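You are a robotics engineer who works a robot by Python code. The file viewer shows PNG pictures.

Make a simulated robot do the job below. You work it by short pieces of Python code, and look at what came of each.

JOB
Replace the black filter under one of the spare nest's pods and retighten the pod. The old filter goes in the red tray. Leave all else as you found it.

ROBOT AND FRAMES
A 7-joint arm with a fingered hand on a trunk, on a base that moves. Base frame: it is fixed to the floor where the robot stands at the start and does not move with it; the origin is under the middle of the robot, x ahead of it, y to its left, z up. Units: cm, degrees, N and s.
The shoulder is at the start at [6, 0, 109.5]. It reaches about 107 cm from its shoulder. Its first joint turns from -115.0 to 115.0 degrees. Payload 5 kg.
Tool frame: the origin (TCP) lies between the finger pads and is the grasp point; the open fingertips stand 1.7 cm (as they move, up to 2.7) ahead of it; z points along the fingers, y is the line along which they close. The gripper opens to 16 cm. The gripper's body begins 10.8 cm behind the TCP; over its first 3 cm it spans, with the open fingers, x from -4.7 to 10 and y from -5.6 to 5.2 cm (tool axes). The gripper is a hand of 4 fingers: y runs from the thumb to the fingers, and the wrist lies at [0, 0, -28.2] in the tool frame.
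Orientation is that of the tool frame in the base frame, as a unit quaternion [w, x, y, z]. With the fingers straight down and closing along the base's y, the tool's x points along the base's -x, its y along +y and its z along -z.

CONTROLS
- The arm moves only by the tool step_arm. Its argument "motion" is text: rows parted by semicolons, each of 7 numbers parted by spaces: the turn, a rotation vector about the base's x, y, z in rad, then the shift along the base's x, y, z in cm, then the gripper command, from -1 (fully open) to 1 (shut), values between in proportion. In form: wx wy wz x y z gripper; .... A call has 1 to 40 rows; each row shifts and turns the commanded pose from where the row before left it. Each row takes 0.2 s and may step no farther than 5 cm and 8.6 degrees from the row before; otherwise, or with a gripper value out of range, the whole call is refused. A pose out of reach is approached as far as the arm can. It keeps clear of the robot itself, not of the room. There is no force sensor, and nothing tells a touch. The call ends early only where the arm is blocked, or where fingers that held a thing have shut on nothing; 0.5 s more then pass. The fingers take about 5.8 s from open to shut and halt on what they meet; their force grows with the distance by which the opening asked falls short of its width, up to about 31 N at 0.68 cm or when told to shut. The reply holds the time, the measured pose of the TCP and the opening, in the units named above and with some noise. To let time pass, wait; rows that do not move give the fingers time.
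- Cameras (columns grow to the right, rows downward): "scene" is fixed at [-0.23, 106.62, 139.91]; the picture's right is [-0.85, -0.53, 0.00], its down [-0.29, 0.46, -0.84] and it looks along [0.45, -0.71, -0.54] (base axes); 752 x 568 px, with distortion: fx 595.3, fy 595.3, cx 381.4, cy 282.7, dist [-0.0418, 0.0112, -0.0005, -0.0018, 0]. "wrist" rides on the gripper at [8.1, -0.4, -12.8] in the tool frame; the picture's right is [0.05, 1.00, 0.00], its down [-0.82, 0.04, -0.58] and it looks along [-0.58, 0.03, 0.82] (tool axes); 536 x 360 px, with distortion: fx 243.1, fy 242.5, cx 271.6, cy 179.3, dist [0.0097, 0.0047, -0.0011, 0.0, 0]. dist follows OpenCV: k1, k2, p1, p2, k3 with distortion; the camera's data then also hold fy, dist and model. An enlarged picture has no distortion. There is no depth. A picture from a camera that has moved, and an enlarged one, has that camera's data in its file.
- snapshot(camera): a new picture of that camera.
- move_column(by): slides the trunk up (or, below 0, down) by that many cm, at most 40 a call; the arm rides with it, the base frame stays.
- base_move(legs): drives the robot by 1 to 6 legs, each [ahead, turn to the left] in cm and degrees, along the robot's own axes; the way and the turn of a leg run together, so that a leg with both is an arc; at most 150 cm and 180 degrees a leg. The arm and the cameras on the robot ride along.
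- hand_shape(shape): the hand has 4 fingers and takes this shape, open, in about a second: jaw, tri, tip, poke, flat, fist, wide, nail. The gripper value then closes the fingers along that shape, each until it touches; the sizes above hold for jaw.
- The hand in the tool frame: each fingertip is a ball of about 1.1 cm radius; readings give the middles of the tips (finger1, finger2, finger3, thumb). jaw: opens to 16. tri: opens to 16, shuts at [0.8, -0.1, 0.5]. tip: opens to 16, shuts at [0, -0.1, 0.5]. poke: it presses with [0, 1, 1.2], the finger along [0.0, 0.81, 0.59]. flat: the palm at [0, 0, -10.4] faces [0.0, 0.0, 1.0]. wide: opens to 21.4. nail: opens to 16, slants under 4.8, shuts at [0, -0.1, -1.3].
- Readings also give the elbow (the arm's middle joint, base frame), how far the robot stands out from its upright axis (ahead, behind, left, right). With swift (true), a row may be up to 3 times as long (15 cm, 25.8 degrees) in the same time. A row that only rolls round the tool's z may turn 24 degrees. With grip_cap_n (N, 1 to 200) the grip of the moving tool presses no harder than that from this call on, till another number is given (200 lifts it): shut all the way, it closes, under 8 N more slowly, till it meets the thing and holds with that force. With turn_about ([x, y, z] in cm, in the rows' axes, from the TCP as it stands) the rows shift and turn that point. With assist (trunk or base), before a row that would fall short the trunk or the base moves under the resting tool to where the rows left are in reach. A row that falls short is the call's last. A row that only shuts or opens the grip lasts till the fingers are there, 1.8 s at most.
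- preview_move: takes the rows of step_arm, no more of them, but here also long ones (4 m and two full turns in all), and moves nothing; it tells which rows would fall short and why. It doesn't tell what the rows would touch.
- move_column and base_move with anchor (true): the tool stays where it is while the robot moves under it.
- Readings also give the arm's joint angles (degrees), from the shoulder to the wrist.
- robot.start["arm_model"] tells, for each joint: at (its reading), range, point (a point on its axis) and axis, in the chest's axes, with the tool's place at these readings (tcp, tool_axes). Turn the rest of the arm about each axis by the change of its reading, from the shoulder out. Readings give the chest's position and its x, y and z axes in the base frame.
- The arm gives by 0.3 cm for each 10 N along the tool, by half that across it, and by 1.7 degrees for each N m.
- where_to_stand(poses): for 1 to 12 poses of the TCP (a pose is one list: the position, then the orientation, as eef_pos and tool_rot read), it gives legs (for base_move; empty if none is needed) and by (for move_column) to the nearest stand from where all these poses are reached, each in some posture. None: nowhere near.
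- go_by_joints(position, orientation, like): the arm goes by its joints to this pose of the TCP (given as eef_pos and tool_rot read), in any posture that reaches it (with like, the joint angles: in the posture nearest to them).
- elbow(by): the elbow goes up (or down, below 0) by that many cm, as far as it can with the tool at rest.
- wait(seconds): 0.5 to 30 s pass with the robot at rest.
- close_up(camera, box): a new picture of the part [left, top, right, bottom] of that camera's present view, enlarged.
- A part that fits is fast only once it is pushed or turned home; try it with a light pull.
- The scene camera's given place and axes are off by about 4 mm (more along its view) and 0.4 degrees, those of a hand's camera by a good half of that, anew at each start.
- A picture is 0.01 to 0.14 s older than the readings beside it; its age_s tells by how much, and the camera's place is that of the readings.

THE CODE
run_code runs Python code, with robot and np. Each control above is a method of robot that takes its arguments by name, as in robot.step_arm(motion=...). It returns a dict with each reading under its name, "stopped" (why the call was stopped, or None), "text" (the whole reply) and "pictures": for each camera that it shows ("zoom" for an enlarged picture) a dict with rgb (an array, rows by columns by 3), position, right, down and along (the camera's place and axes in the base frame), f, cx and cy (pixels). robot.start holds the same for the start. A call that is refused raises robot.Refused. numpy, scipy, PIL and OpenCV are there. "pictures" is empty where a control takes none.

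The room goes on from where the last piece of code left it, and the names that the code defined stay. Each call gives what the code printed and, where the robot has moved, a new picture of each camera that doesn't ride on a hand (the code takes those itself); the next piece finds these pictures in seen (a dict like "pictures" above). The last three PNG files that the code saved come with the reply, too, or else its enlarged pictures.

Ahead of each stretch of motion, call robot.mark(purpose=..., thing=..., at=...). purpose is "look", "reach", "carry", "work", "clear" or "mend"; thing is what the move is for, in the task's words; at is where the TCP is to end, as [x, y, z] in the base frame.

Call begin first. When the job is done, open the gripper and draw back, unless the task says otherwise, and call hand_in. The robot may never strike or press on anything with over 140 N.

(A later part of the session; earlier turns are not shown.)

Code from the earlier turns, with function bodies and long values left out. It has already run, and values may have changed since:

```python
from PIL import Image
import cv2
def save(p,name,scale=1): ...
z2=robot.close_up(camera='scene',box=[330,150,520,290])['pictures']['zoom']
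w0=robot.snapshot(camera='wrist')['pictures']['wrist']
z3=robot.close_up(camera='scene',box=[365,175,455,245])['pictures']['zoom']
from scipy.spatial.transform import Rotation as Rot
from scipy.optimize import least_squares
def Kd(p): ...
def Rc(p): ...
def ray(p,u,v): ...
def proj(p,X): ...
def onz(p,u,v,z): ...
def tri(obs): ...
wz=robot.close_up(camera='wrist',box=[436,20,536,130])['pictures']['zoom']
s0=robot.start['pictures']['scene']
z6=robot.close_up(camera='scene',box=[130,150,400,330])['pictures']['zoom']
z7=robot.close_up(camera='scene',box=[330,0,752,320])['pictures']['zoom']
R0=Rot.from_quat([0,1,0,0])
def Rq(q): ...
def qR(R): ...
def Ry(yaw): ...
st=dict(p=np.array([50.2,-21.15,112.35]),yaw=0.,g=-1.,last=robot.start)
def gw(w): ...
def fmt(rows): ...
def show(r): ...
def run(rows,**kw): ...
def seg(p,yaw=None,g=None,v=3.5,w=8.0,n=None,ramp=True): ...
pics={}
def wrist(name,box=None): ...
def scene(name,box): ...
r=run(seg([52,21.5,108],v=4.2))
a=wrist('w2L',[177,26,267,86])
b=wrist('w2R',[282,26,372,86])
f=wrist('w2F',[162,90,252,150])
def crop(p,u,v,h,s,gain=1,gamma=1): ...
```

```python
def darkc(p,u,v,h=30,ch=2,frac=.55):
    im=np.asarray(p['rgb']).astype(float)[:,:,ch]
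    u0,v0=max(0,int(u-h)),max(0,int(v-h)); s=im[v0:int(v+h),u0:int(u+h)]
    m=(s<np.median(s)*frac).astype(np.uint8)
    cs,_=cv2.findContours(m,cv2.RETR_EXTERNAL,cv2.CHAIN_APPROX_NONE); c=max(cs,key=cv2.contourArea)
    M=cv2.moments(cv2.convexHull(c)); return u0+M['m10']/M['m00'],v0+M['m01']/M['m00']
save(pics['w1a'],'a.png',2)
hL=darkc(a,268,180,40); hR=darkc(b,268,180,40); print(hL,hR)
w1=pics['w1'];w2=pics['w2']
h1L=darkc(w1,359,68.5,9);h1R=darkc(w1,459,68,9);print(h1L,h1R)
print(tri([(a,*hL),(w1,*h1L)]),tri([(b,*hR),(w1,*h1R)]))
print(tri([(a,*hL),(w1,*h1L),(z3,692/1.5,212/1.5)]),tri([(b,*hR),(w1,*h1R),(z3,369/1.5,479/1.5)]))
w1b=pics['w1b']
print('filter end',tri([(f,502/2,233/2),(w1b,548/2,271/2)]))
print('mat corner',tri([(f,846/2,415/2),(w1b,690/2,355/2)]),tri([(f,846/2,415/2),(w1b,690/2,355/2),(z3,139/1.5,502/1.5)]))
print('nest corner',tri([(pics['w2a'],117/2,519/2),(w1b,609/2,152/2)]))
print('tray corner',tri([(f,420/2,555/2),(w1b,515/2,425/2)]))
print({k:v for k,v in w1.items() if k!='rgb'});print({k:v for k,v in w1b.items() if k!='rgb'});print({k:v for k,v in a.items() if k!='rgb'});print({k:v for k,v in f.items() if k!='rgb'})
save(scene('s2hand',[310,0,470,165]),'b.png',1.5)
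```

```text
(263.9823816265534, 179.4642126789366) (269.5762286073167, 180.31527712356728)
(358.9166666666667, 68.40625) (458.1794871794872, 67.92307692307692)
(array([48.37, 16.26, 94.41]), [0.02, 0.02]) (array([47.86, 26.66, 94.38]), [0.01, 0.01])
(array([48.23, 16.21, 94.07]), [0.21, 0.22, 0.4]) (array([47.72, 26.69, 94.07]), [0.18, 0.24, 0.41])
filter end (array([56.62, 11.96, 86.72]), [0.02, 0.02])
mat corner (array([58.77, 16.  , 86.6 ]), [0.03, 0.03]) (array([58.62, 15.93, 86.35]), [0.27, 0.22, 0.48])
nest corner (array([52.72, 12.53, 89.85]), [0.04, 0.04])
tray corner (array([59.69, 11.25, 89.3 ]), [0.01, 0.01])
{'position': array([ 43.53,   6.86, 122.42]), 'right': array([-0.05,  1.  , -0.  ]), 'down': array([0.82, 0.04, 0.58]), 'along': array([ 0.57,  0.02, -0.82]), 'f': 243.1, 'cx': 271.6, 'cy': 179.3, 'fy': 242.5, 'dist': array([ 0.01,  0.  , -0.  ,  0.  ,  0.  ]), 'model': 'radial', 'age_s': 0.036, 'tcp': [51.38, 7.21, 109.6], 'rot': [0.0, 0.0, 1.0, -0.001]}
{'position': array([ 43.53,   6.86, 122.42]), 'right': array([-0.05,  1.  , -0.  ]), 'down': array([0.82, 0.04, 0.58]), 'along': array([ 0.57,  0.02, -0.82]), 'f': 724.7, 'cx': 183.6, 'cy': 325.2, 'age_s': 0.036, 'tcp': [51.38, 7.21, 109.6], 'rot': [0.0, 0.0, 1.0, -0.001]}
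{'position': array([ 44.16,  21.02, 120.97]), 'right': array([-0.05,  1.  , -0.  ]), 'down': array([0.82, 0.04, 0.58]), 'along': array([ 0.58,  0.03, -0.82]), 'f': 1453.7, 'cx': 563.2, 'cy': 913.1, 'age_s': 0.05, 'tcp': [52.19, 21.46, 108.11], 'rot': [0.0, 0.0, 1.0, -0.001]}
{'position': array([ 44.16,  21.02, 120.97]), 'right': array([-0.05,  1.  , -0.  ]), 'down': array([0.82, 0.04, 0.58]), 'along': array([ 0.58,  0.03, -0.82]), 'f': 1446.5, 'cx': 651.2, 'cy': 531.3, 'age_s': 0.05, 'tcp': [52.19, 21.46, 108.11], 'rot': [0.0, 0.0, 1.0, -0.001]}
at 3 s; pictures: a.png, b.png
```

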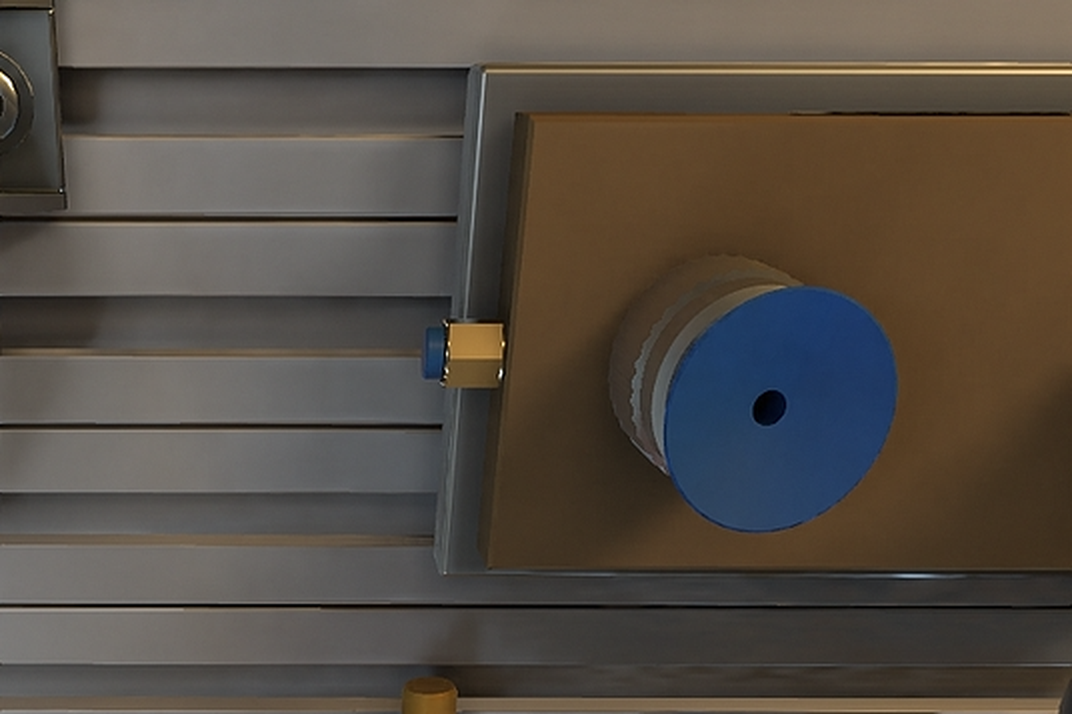

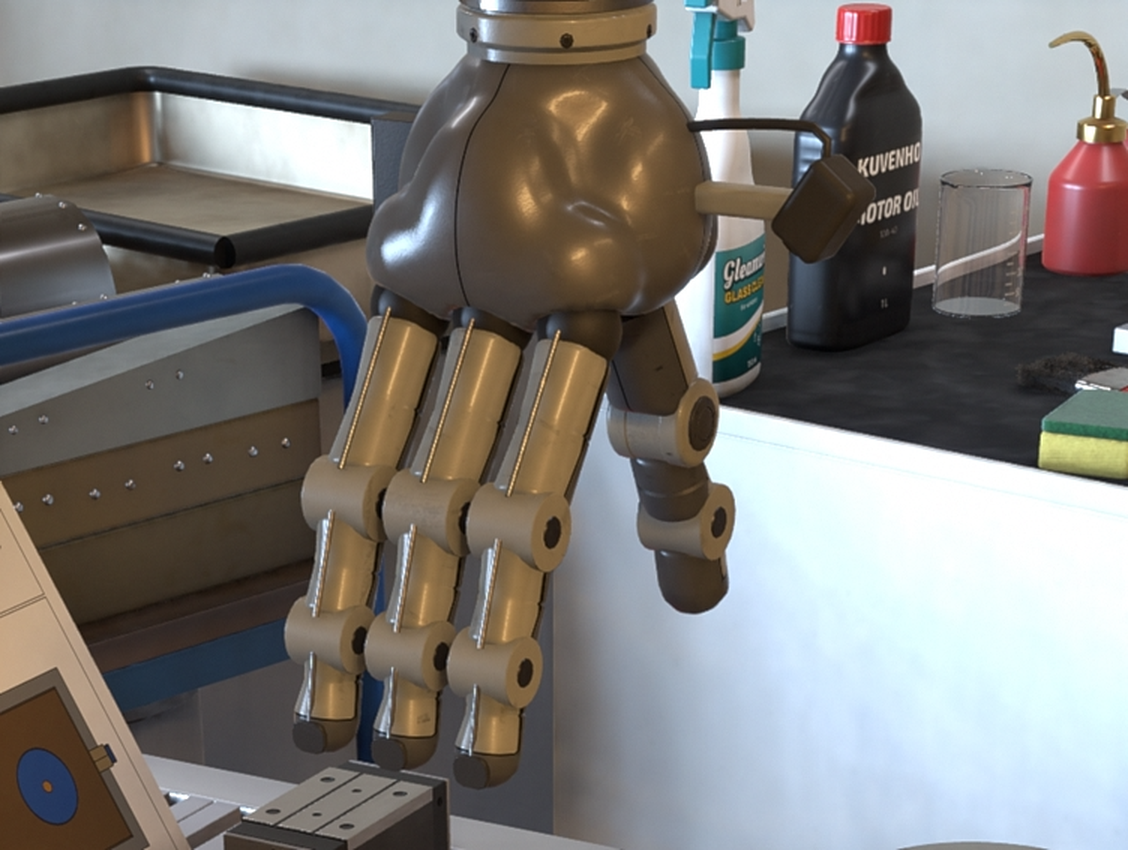

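```python
np.set_printoptions(precision=4,suppress=True)
for p in (w0,w1,w2): print(p['position'],p['right'],p['down'],p['along'])
np.set_printoptions(precision=2,suppress=True)
am=robot.start['arm_model']
def fk(J,chest=(0,0,109.46)):
    R=np.eye(3);t=np.zeros(3);pts=[]
    for j in range(7):
        a=np.array(am['axis'][j]);a=a/np.linalg.norm(a);p=np.array(am['point'][j])
        pts.append(R@p+t+chest)
        Rj=Rot.from_rotvec(a*np.radians(J[j]-am['at'][j])).as_matrix()
        t=R@(p-Rj@p)+t;R=R@Rj
    return R@np.array(am['tcp'])+t+chest,R@np.array(am['tool_axes']).T,pts
print(fk(r['joint angles'],r['chest position'])[:2],r['chest position'])
def ik(p,R,J0,chest=(0,0,109.46)):
    J0=np.array(J0,float)
    def e(J):
        q,M,_=fk(J,chest); return np.r_[q-p,Rot.from_matrix(M@R.as_matrix().T).as_rotvec()*50,(J-J0)*0.003]
    return least_squares(e,J0).x
print(ik([48.4,16.3,91.9],Ry(0),r['joint angles']))
pv=robot.preview_move(motion=fmt([[0,0,np.radians(-85),-2.5,-3.5,-6,-.5],[0,0,np.radians(-85),-1.1,-1.7,-2.5,0],[0,0,np.radians(-80),0,0,-2,0],[0,0,0,0,0,-5.6,0],[0,0,np.radians(160),0,0,0,0],[0,0,np.radians(165),0,0,0,0]]))
print(pv['text'])
```

```text
[ 42.23 -21.43 125.16] [-0.053   0.9986 -0.0001] [0.8159 0.0433 0.5765] [ 0.5757  0.0305 -0.8171]
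[ 43.53   6.86 122.42] [-0.0488  0.9988 -0.004 ] [0.8169 0.0421 0.5751] [ 0.5746  0.0249 -0.8181]
[ 44.16  21.02 120.97] [-0.0527  0.9986 -0.0015] [0.8151 0.0439 0.5776] [ 0.5769  0.0292 -0.8164]
(array([ 52.1 ,  21.47, 108.1 ]), array([[-1.,  0., -0.],
       [ 0.,  1., -0.],
       [ 0., -0., -1.]])) [0.01, -0.0, 109.46]
[-11.54  17.19  10.69 118.55 -18.19  52.02 -78.77]
every row is in reach
fingertips at the last pose, as now bent (base frame): [[38.9, 15.7, 91.4], [39.7, 18.6, 91.4], [40.5, 21.5, 91.4], [57.3, 13.9, 91.6]]
at 3 s; pictures: scene
```

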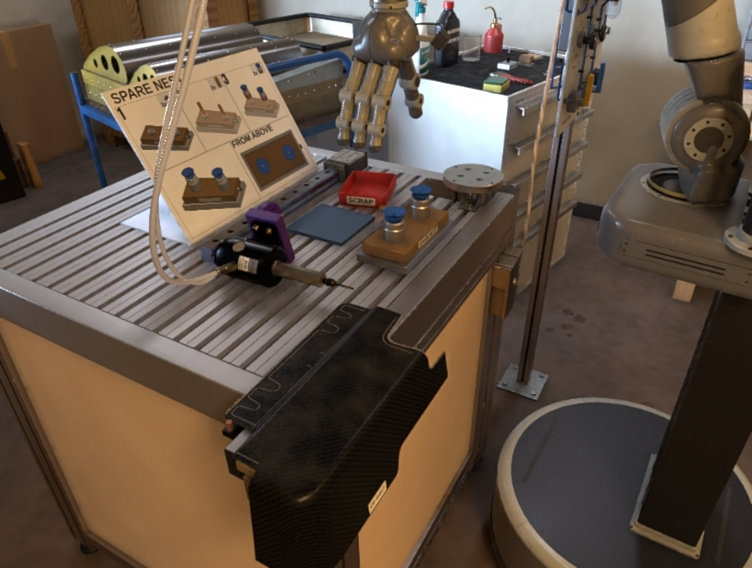

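```python
def wrist(name,box=None):
    r=robot.snapshot(camera='wrist') if box is None else robot.close_up(camera='wrist',box=[int(b) for b in box])
    p=dict(r['pictures']['wrist' if box is None else 'zoom']); L=st['last']
    p.update(tcp=L['eef_pos'],rot=L['tool_rot'],J=L['joint angles'],chest=L['chest position'],cp=st['p'].copy(),cR=st.get('R') or Ry(st['yaw']),tips=L['fingertips']); pics[name]=p; return p
def wzoom(name,full,X,hw=45):
    u,v=proj(full,X)[0]; hh=hw*2/3
    u=np.clip(u,hw,536-hw); v=np.clip(v,hh,360-hh)
    return wrist(name,[u-hw,v-hh,u+hw,v+hh])
def szoom(name,X,hw=63):
    u,v=proj(s0,X)[0]; hh=hw*568/752
    return scene(name,[u-hw,max(0,v-hh),u+hw,v+hh])
HA=np.array([48.37,16.26,94.4]);HB=np.array([47.86,26.66,94.4])
robot.mark(purpose='reach',thing='pod over the black filter',at=[48.4,16.3,91.9])
for i,(p,yaw,w) in enumerate([([49.8,18.5,103],-80,12.5),([48.6,16.7,99.5],-165,9),([48.35,16.3,97.6],-240,6.2)]):
    r=run(seg(p,yaw,gw(w),w=8.5))
    F=wrist('v%d'%i); wzoom('v%dA'%i,F,HA); wzoom('v%dB'%i,F,HB)
    szoom('sv%d'%i,np.array(p)+[0,0,-1])
Image.fromarray(np.vstack([np.hstack([cv2.resize(pics['v%d%s'%(i,s)]['rgb'],(536,360)) for s in ('','A','B')]) for i in range(3)])).save('a.png')
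save(pics['sv2'],'b.png',1.5)
```

```text
t 5.8 stop None pos [49.82, 18.39, 103.05] yaw/tilt [-80.34   0.32  -0.03] w 12.5 
  J [-19.9, 11.0, 3.1, 107.7, -20.6, 72.3, -6.5] elbow [16.48, 3.84, 146.58] 
  tips [[2.96, 7.06, 0.79], [0.0, 7.1, 0.71], [-2.98, 7.04, 0.74], [0.01, -7.31, 0.45]]
t 8.3 stop None pos [48.47, 16.59, 99.48] yaw/tilt [-165.18    0.     -0.  ] w 8.8 
  J [-26.6, 10.8, -5.7, 113.8, -16.4, 65.1, 77.7] elbow [16.3, 4.87, 146.7] 
  tips [[2.98, 5.5, 0.56], [-0.02, 5.48, 0.6], [-3.03, 5.48, 0.61], [-0.09, -5.71, 0.46]]
t 10.4 stop None pos [48.33, 16.36, 97.64] yaw/tilt [119.9    0.06  -0.1 ] w 6.19 
  J [-34.0, 12.0, -14.2, 115.7, -13.1, 61.8, 151.3] elbow [16.12, 5.82, 146.71] 
  tips [[3.01, 4.06, 0.58], [-0.01, 4.21, 0.6], [-2.98, 4.17, 0.64], [0.06, -4.29, 0.43]]
at 10 s; pictures: scene, a.png, b.png
```

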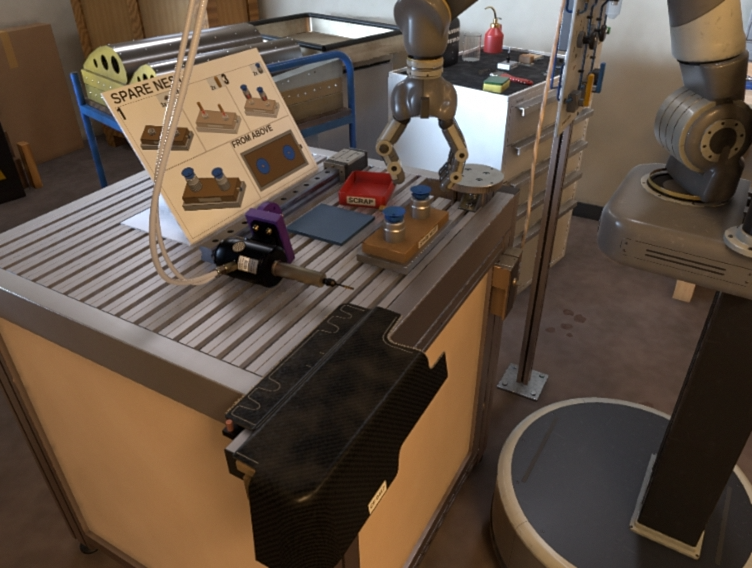

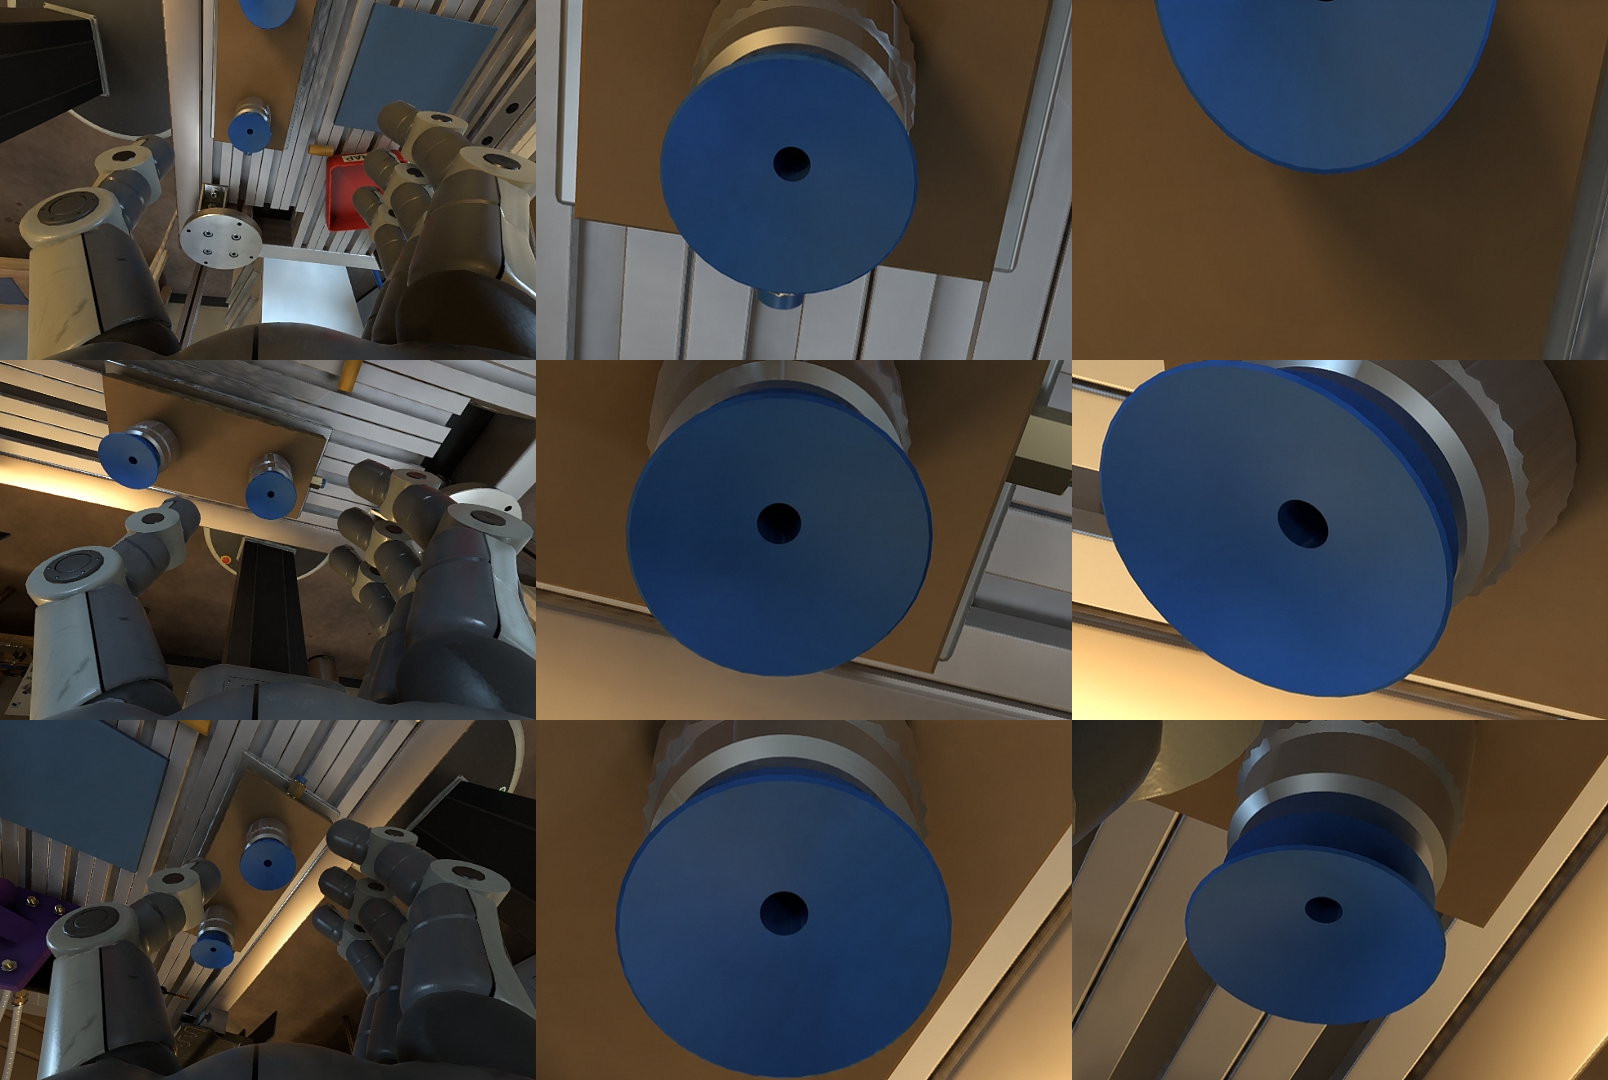

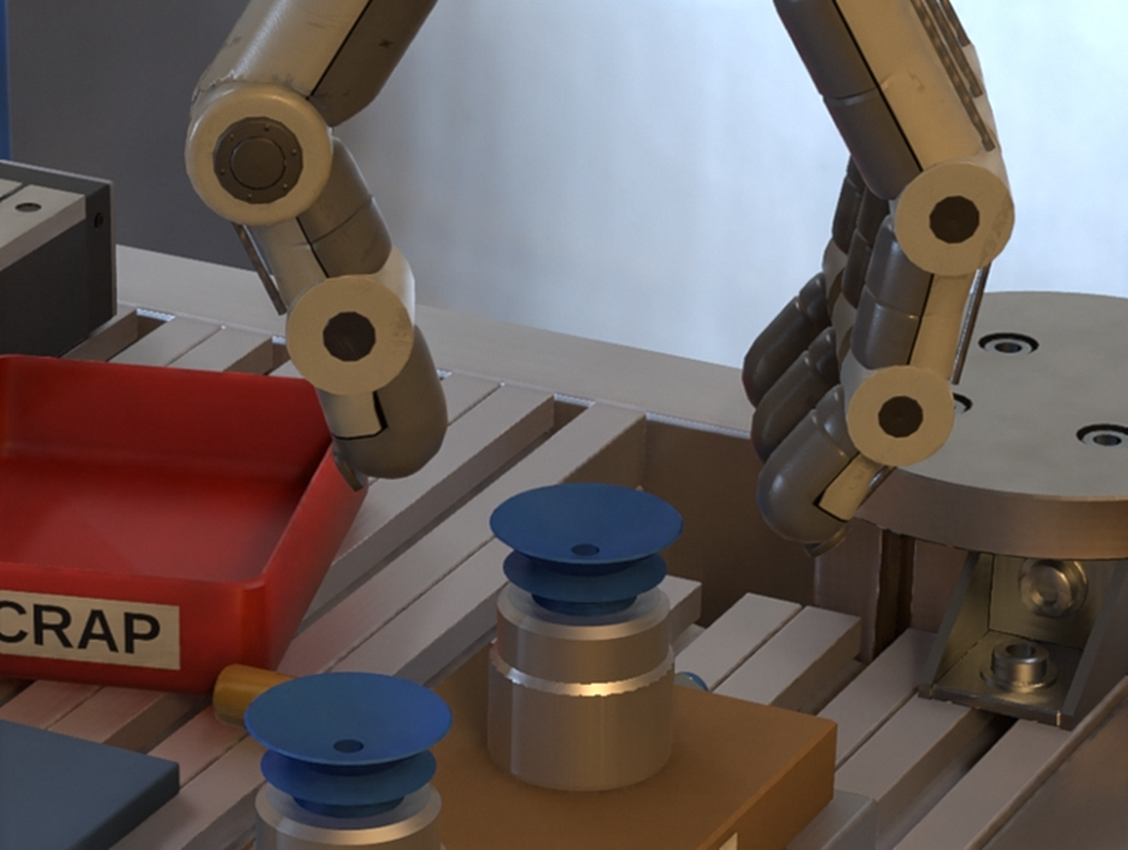

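```python
print([pics[k]['rgb'].shape for k in ('v0A','v1A','v2A','v1B','v2B')])
pics['w0']=w0=dict(w0); pics['wz']=wz=dict(wz)
poses={'w0':([50.2,-21.15,112.35],Ry(0)),'w1':([51.4,7.3,109.45],Ry(0)),'w2':([52,21.5,108],Ry(0))}
for i in range(3): poses['v%d'%i]=(pics['v%d'%i]['cp'],pics['v%d'%i]['cR'])
Rs=[];ts=[]
for k,(p,R) in poses.items():
    P=pics[k]; ts.append(R.inv().apply(P['position']-np.array(p))); Rs.append(R.inv()*Rot.from_matrix(Rc(P).T))
Rm=Rot.concatenate(Rs).mean(); tm=np.mean(ts,0)
for t,R in zip(ts,Rs): print(t,np.degrees((R*Rm.inv()).as_rotvec()))
for i in range(3): print(fk(pics['v%d'%i]['J'],pics['v%d'%i]['chest'])[0],pics['v%d'%i]['chest'])
def S(u,v,s): return ((u+.5)/s-.5,(v+.5)/s-.5)
OB=[('HA','w1',pics['w1a'],darkc(pics['w1a'],384,204,20)),('HA','w2',a,hL),('HA','S',z3,darkc(z3,461,141,16,frac=.7) and S(692,212,1.5)),
    ('HB','w1',w1,h1R),('HB','w2',b,hR),('HB','S',z3,S(369,479,1.5)),
    ('HA','v0',pics['v0A'],(791.5-536,163.5)),('HA','v1',pics['v1A'],(779-536,523.5-360)),('HA','v2',pics['v2A'],(784-536,913.5-720)),
    ('HB','v1',pics['v1B'],(1303-1072,523.5-360)),('HB','v2',pics['v2B'],(1324-1072,909.5-720)),
    ('N1','w0',wz,S(985,152,2)),('N1','w1',pics['w1a'],S(530,114,2)),('N1','v0',pics['v0A'],(577-536,217)),('N1','v1',pics['v1A'],(932-536,671-360)),('N1','S',z3,S(1034,447,1.5)),
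    ('N2','w1',pics['w1a'],S(490,567,2)),('N2','w2',pics['w2a'],S(117,519,2)),('N2','v0',pics['v0A'],(990-536,280)),
    ('N3','v2',pics['v2B'],(1483-1072,926-720)),('N3','S',z2,(295,419)),
    ('M1','w2',f,S(846,415,2)),('M1','w1',w1b,S(690,355,2)),('M1','S',z3,S(139,502,1.5)),
    ('P1','w0',w0,S(814,158,2)),('P1','w1',w1,S(374,122,2)),('P1','w2',w2,S(98,94,2)),('P1','S',z2,(514,110)),
    ('P2','w0',wz,S(294,391,2)),('P2','w1',w1,S(423,126,2)),('P2','w2',w2,S(154,101,2)),('P2','S',z2,(490,128))]
OB=[(n,k,p,(uv[0],uv[1]*(p['rgb'].shape[0]/360 if k[0]=='v' else 1))) for n,k,p,uv in OB]
def recam(p,pos,R):
    q=dict(p); M=R.as_matrix(); q.update(position=np.array(pos),right=M[:,0],down=M[:,1],along=M[:,2]); return q
RS0=Rot.from_matrix(Rc(z2).T); TS0=np.array(z2['position'])
def BA():
    names=sorted({o[0] for o in OB}); ks=list(poses)
    X0=[tri([(p,*uv) for n,k,p,uv in OB if n==m])[0] for m in names]
    def un(x):
        return x[:6],x[6:12],x[12:12+6*len(ks)].reshape(-1,6),x[12+6*len(ks):].reshape(-1,3)
    def res(x,pr=False):
        e,s,d,X=un(x); out=[e[:3]/.2,e[3:]/np.radians(.25),s[:3]/.5,s[3:]/np.radians(.4),d[:,:3].ravel()/.05,d[:,3:].ravel()/np.radians(.1)]
        for n,k,p,uv in OB:
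            if k=='S': c=recam(p,TS0+s[:3],Rot.from_rotvec(s[3:])*RS0)
            else:
                i=ks.index(k);R=Rot.from_rotvec(d[i,3:])*poses[k][1]
                c=recam(p,poses[k][0]+d[i,:3]+R.apply(tm+e[:3]),R*Rot.from_rotvec(e[3:])*Rm)
            rr=proj(c,X[names.index(n)])[0]-uv; out.append(rr/(1.0 if p['f']>400 else .5)/(1 if n[0] in 'HP' else 2))
            if pr: print(n,k,rr)
        return np.concatenate(out)
    o=least_squares(res,np.r_[np.zeros(12+6*len(ks)),np.ravel(X0)],x_scale='jac')
    res(o.x,True); e,s,d,X=un(o.x); C=np.sqrt(np.diag(np.linalg.inv(o.jac.T@o.jac)))
    print('wrist',e[:3],np.degrees(e[3:]),'scene',s[:3],np.degrees(s[3:])); print(d[:,:3],np.degrees(d[:,3:]))
    for n,x,c in zip(names,X,un(C)[3]): print(n,x,c)
    return e,s,dict(zip(names,X))
E,SS,PT=BA()
```

```text
[(357, 536, 3), (357, 536, 3), (357, 536, 3), (357, 536, 3), (357, 536, 3)]
[  7.97  -0.28 -12.81] [-0.05  0.01 -0.2 ]
[  7.87  -0.44 -12.97] [0.17 0.09 0.04]
[  7.84  -0.48 -12.97] [ 0.02 -0.07 -0.18]
[  8.01  -0.29 -12.82] [0.17 0.05 0.26]
[  8.23  -0.35 -12.92] [-0.1  -0.15  0.09]
[  8.03  -0.45 -12.93] [-0.21  0.08 -0.01]
[ 49.88  18.4  103.12] [0.0, -0.0, 109.46]
[48.52 16.7  99.53] [0.0, 0.01, 109.46]
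[48.24 16.33 97.67] [-0.01, 0.02, 109.46]
HA w1 [-0.21 -0.36]
HA w2 [-0.86 -0.05]
HA S [-0.51  0.25]
HB w1 [0.17 0.02]
HB w2 [0.74 0.22]
HB S [ 0.72 -0.35]
HA v0 [ 0.39 -0.01]
HA v1 [-0.35 -0.09]
HA v2 [0.15 0.31]
HB v1 [ 0.21 -0.17]
HB v2 [ 0.01 -0.37]
N1 w0 [-0.59 -0.26]
N1 w1 [-0.54  1.16]
N1 v0 [-1.34 -1.04]
N1 v1 [0.61 0.83]
N1 S [-1.64 -0.06]
N2 w1 [-0.45  0.55]
N2 w2 [0.48 0.7 ]
N2 v0 [-0.66 -0.12]
N3 v2 [0.2  0.01]
N3 S [-0.42 -0.04]
M1 w2 [-0.44 -0.37]
M1 w1 [0.49 0.04]
M1 S [-0.45 -0.04]
P1 w0 [0.21 0.28]
P1 w1 [-0.16 -0.14]
P1 w2 [0.11 0.36]
P1 S [0.98 0.31]
P2 w0 [ 0.07 -0.44]
P2 w1 [-0.18  0.24]
P2 w2 [ 0.07 -0.07]
P2 S [-0.29 -0.07]
wrist [-0.08  0.09  0.03] [-0.11  0.03 -0.23] scene [ 0.27 -0.51  0.21] [ 0.28 -0.42  0.11]
[[-0.01  0.01 -0.  ]
 [ 0.01 -0.04  0.01]
 [ 0.04 -0.    0.04]
 [-0.01  0.04 -0.01]
 [ 0.01  0.01 -0.02]
 [-0.04 -0.01 -0.02]] [[ 0.    0.01  0.02]
 [-0.04 -0.02  0.02]
 [ 0.01 -0.04  0.05]
 [ 0.03  0.03 -0.03]
 [-0.03  0.   -0.02]
 [-0.03  0.01 -0.01]]
HA [48.32 16.52 94.39] [0.03 0.03 0.2 ]
HB [47.77 26.9  94.43] [0.04 0.05 0.2 ]
M1 [58.61 16.31 86.74] [0.07 0.06 0.24]
N1 [44.37 12.31 89.68] [0.04 0.04 0.21]
N2 [52.72 12.81 89.72] [0.05 0.07 0.26]
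N3 [43.38 30.66 89.7 ] [0.07 0.09 0.22]
P1 [49.21 -2.79 90.56] [0.05 0.06 0.22]
P2 [49.3   0.08 90.57] [0.05 0.05 0.21]
at 10 s; pictures: none, as the robot has not moved
```

```python
def SC(p): return recam(p,TS0+SS[:3],Rot.from_rotvec(SS[3:])*RS0)
def WC(p,pose=None):
    pos,R=pose if pose is not None else (p['cp'],p['cR'])
    return recam(p,np.array(pos)+R.apply(tm+E[:3]),R*Rot.from_rotvec(E[3:])*Rm)
def circ(c,r,ax=(0,0,1),n=60):
    ax=np.array(ax,float);ax/=np.linalg.norm(ax);u=np.cross(ax,[1,0,0] if abs(ax[0])<.8 else [0,1,0]);u/=np.linalg.norm(u);v=np.cross(ax,u)
    t=np.linspace(0,2*np.pi,n)[:,None]; return np.array(c)+r*(np.cos(t)*u+np.sin(t)*v)
def ball(cam,c,r): return circ(c,r,np.array(c)-cam['position'])
def over(cam,curves,name=None,s=2,gamma=1):
    im=(255*(np.asarray(cam['rgb'])/255.)**gamma).astype(np.uint8)
    im=cv2.resize(im,None,fx=s,fy=s,interpolation=cv2.INTER_CUBIC)
    for C in curves:
        for u,v in proj(cam,C):
            if abs(u)<5000 and abs(v)<5000: cv2.circle(im,(int(round((u+.5)*s-.5)),int(round((v+.5)*s-.5))),1,(0,255,0),-1)
    if name: Image.fromarray(im).save(name)
    return im
A=PT['HA'].copy(); ZN=89.7
cam=SC(pics['sv2']); P=pics['v2']
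tips=P['cp']+P['cR'].apply(P['tips'])
over(cam,[ball(cam,t,rr) for t,rr in zip(tips,(1.1,1.1,1.1,1.2))]+[circ([*A[:2],z],rr) for z,rr in((ZN,1.95),(ZN+2.3,1.95),(ZN+3.5,1.82),(ZN+5.3,2.04))],'a.png')
cam=WC(P)
over(cam,[ball(cam,t,rr) for t,rr in zip(tips,(1.1,1.1,1.1,1.2))]+[circ([*A[:2],z],rr) for z,rr in((ZN,1.95),(ZN+5.3,2.04))],'b.png',3)
```

```text
at 10 s; pictures: a.png, b.png
```

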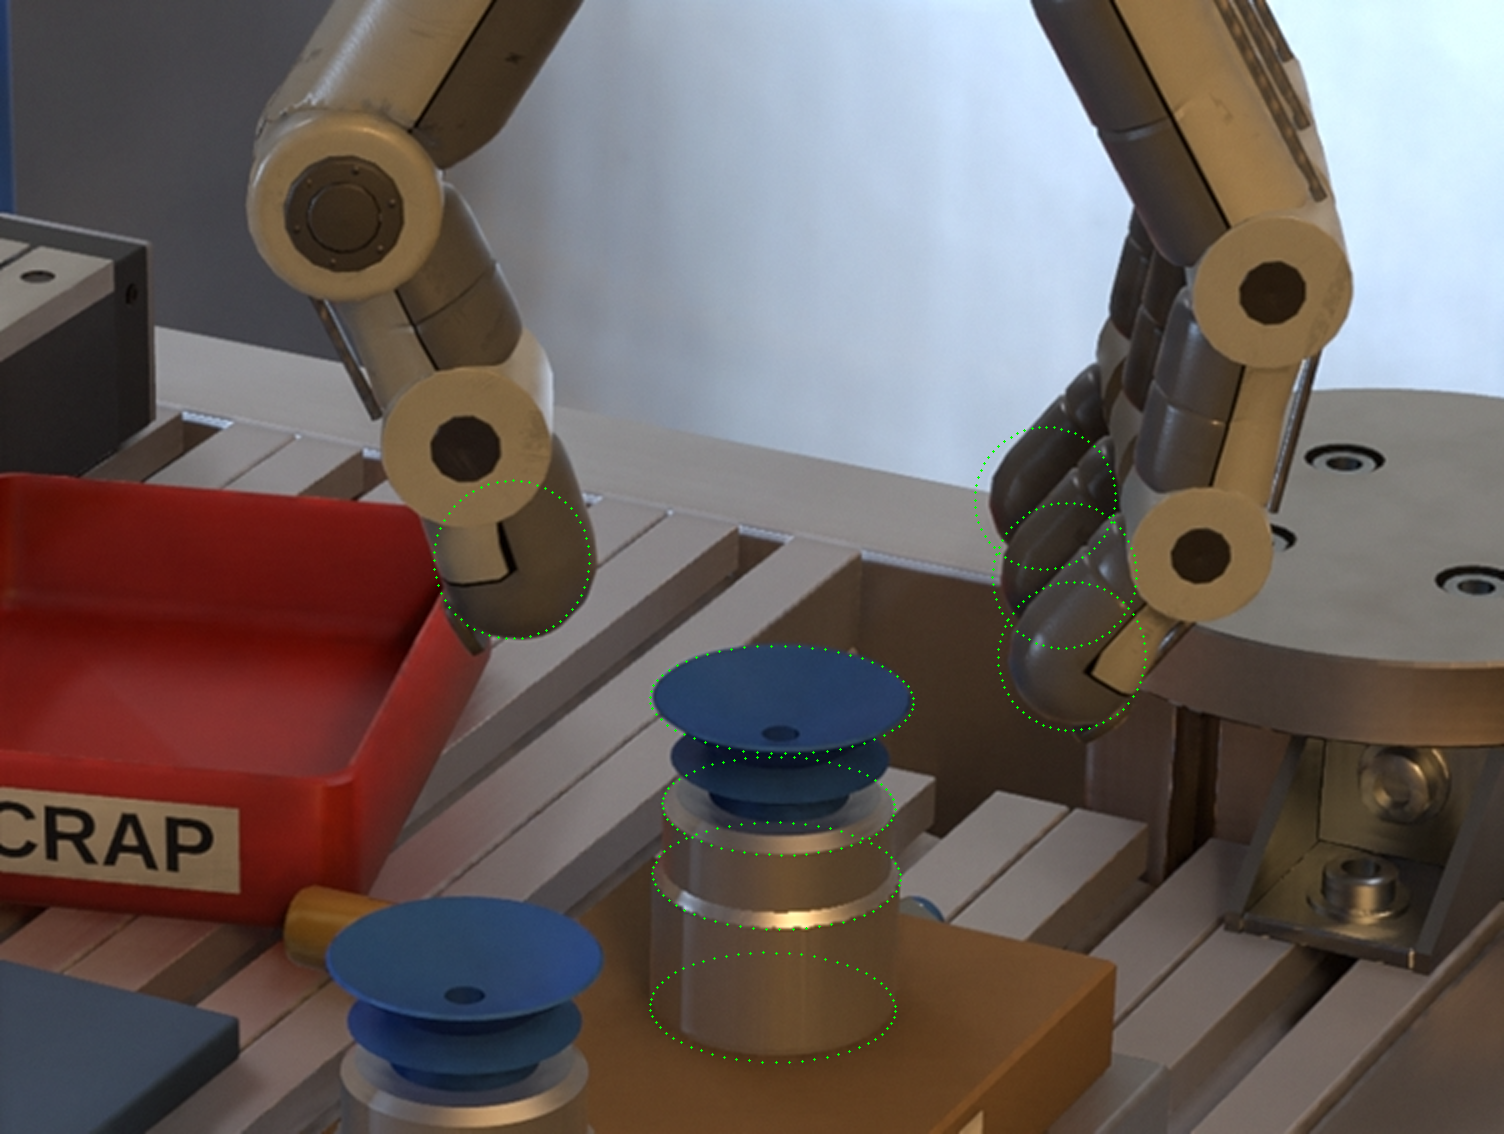

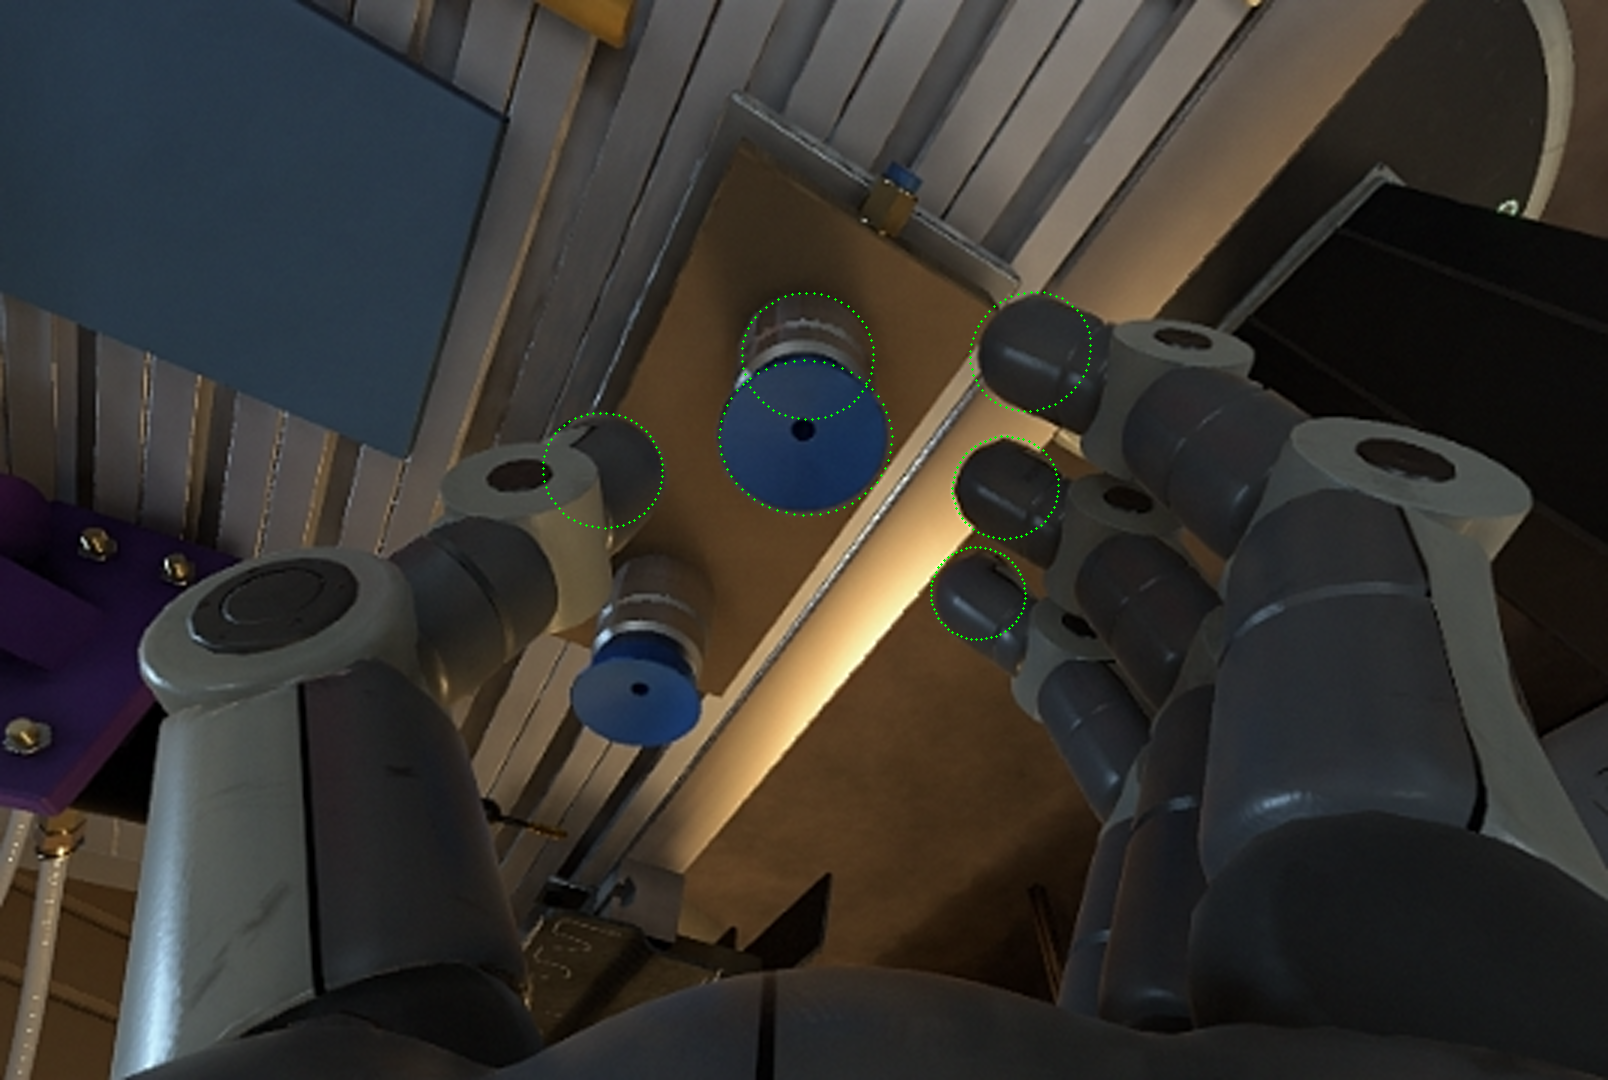

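```python
robot.mark(purpose='reach',thing='pod over the black filter',at=[48.32,16.52,92.0])
rows=seg([48.32,16.52,96.2],n=1)+seg([48.32,16.52,92.0],g=gw(5.2),n=3)+seg(st['p'],g=gw(2.8),n=1)
r=run(rows)
F=wrist('g0'); save(F,'a.png',2); save(wzoom('g0A',F,[*A[:2],92.5],60),'b.png',2); save(szoom('sg0',[*A[:2],93]),'c.png',1.5)
```

```text
t 12.7 stop None pos [48.73, 16.8, 92.08] yaw/tilt [120.1    0.21  -0.14] w 2.96 
  J [-33.4, 17.6, -13.5, 118.0, -8.3, 52.6, 152.5] elbow [19.28, 7.5, 145.24] 
  tips [[2.98, 1.32, 0.17], [0.04, 3.05, 0.6], [-2.97, 1.22, 0.19], [0.03, -2.53, 0.37]]
at 13 s; pictures: scene, a.png, b.png, c.png
```

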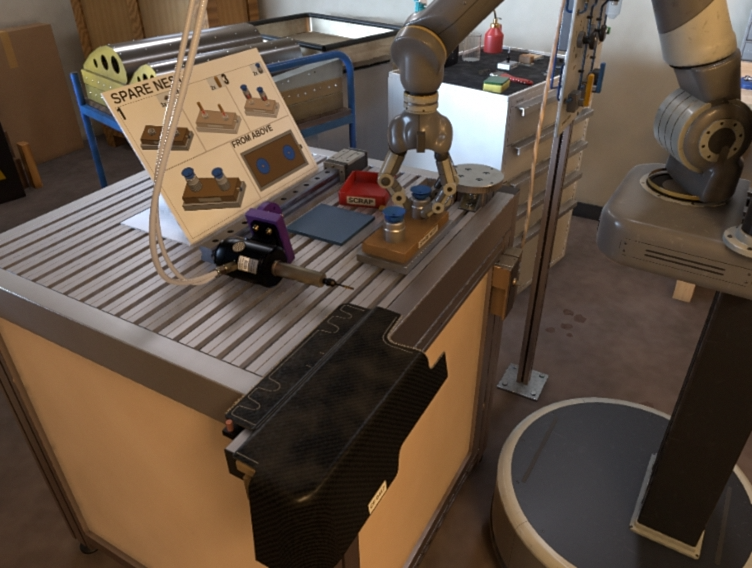

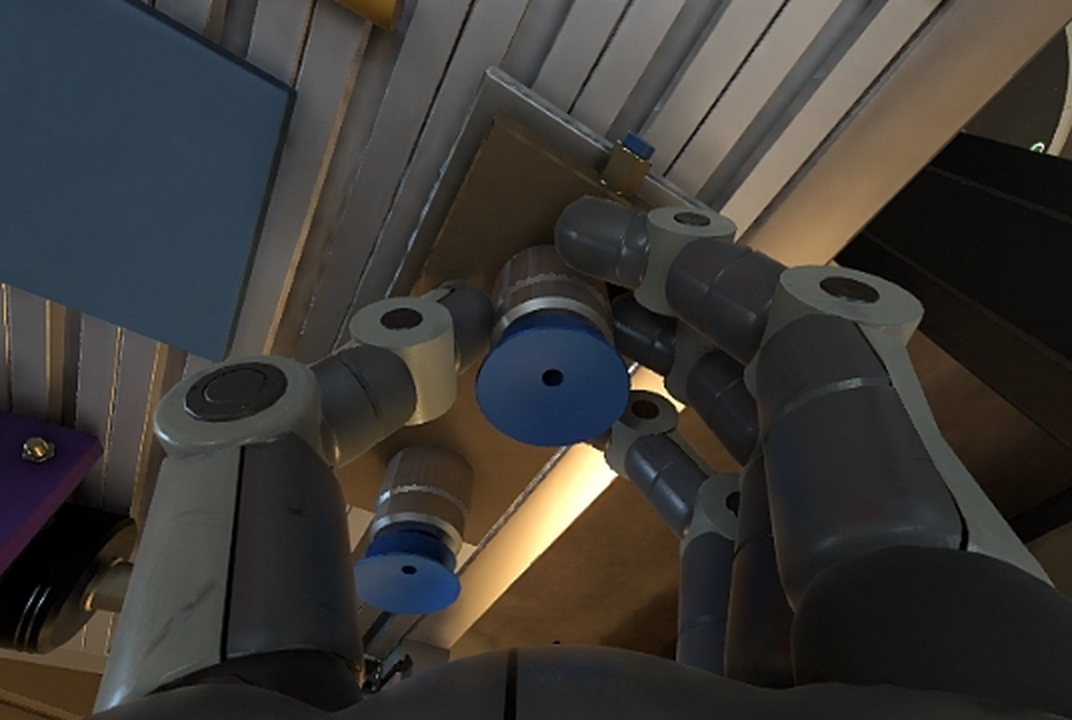

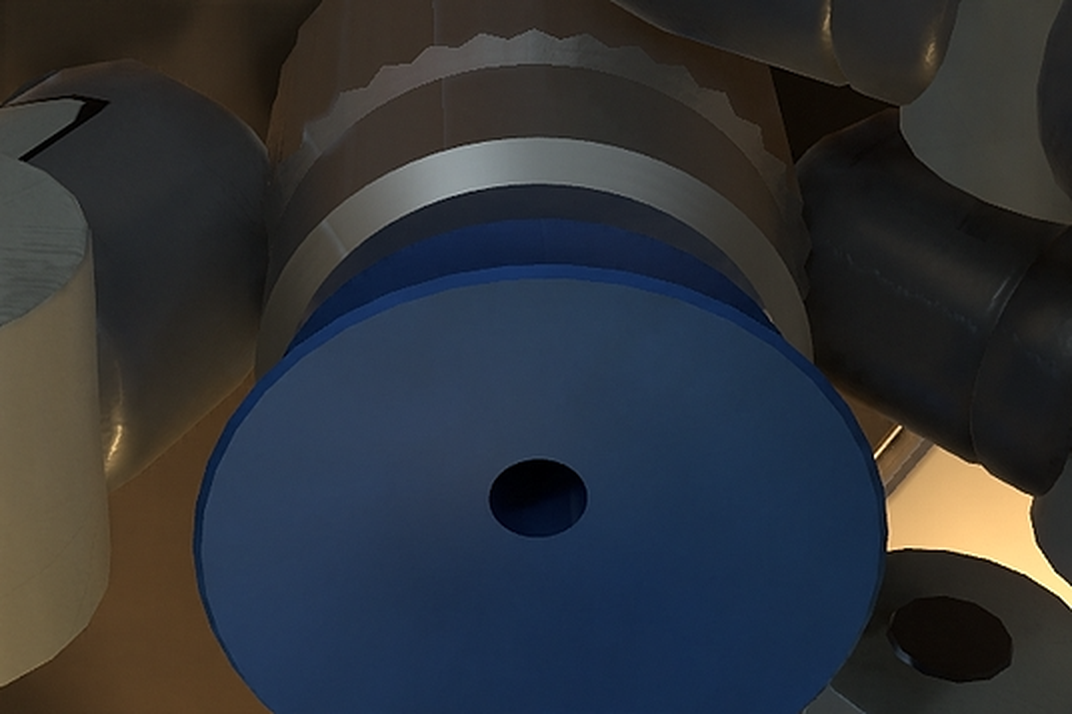

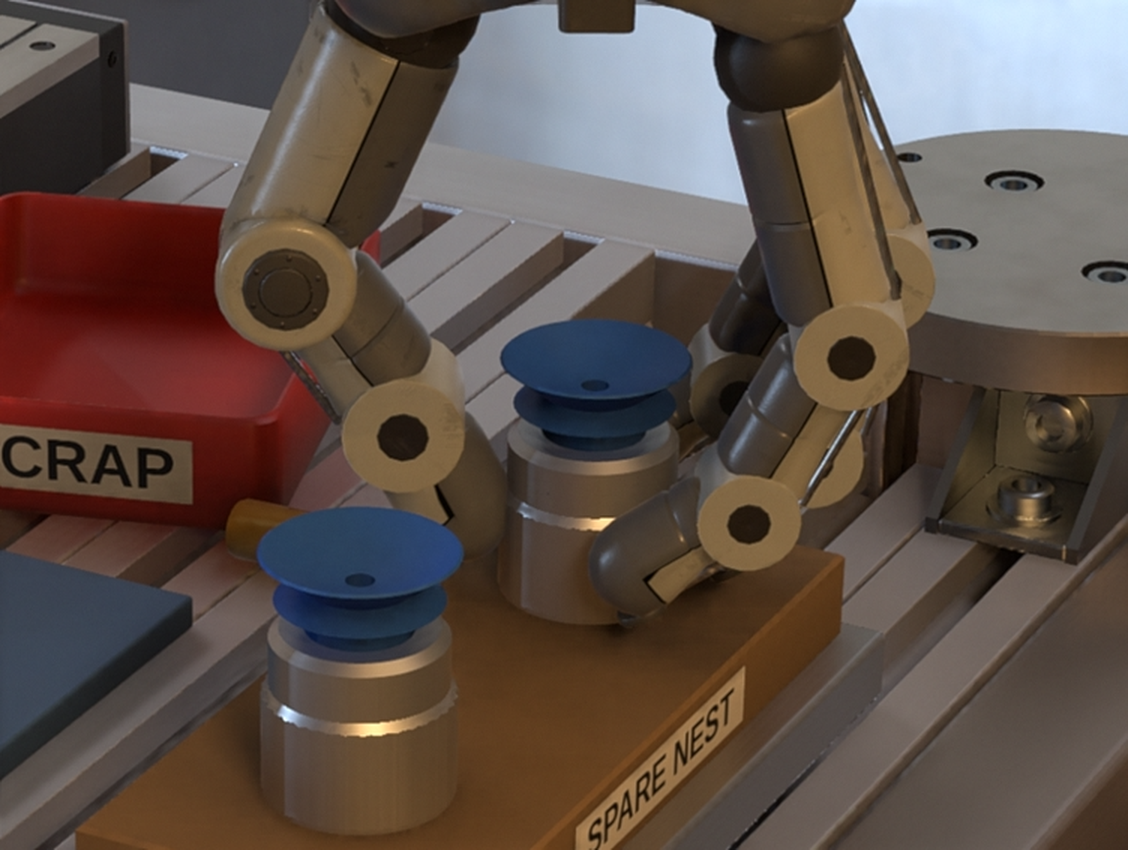

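```python
def holeW(p,u,v,h=40): return darkc(p,u,v,h,frac=.75)
def tool_ray(p,u,v):
    c=WC(p,(np.zeros(3),Rot.identity())); return ray(c,u,v)
def tool_onz(p,u,v,z):
    o,d=tool_ray(p,u,v); return o+d*(z-o[2])/d[2]
print('hole in tool',tool_onz(pics['g0A'],*S(538,498,2),92.0-94.39))
print('fk',fk(r['joint angles'],r['chest position'])[0],r['chest position'],r['chest axes'],r['robot x, y, heading'])
c=SC(pics['sg0'])
print(proj(c,[PT['HA'],PT['HB'],PT['N1']])*1.5+.25)
rr=robot.snapshot(camera='wrist'); print(rr['text'])
tips=np.array(r['eef_pos'])+Rq(r['tool_rot']).apply(r['fingertips'])
over(c,[ball(c,t,q) for t,q in zip(tips,(1.1,1.1,1.1,1.2))]+[circ([*A[:2],z],q) for z,q in((ZN+2.3,1.95),(ZN+5.3,2.04))],'a.png')
```

```text
hole in tool [-0.08  0.4  -2.39]
fk [48.54 16.72 92.02] [0.04, 0.06, 109.48] [[1.0, 0.0001, -0.0008], [-0.0001, 1.0, -0.0006], [0.0008, 0.0006, 1.0]] [0.07, 0.08, -0.1]
[[594.13 385.98]
 [360.31 579.72]
 [841.9  556.73]]
taken
at 13 s; pictures: a.png
```

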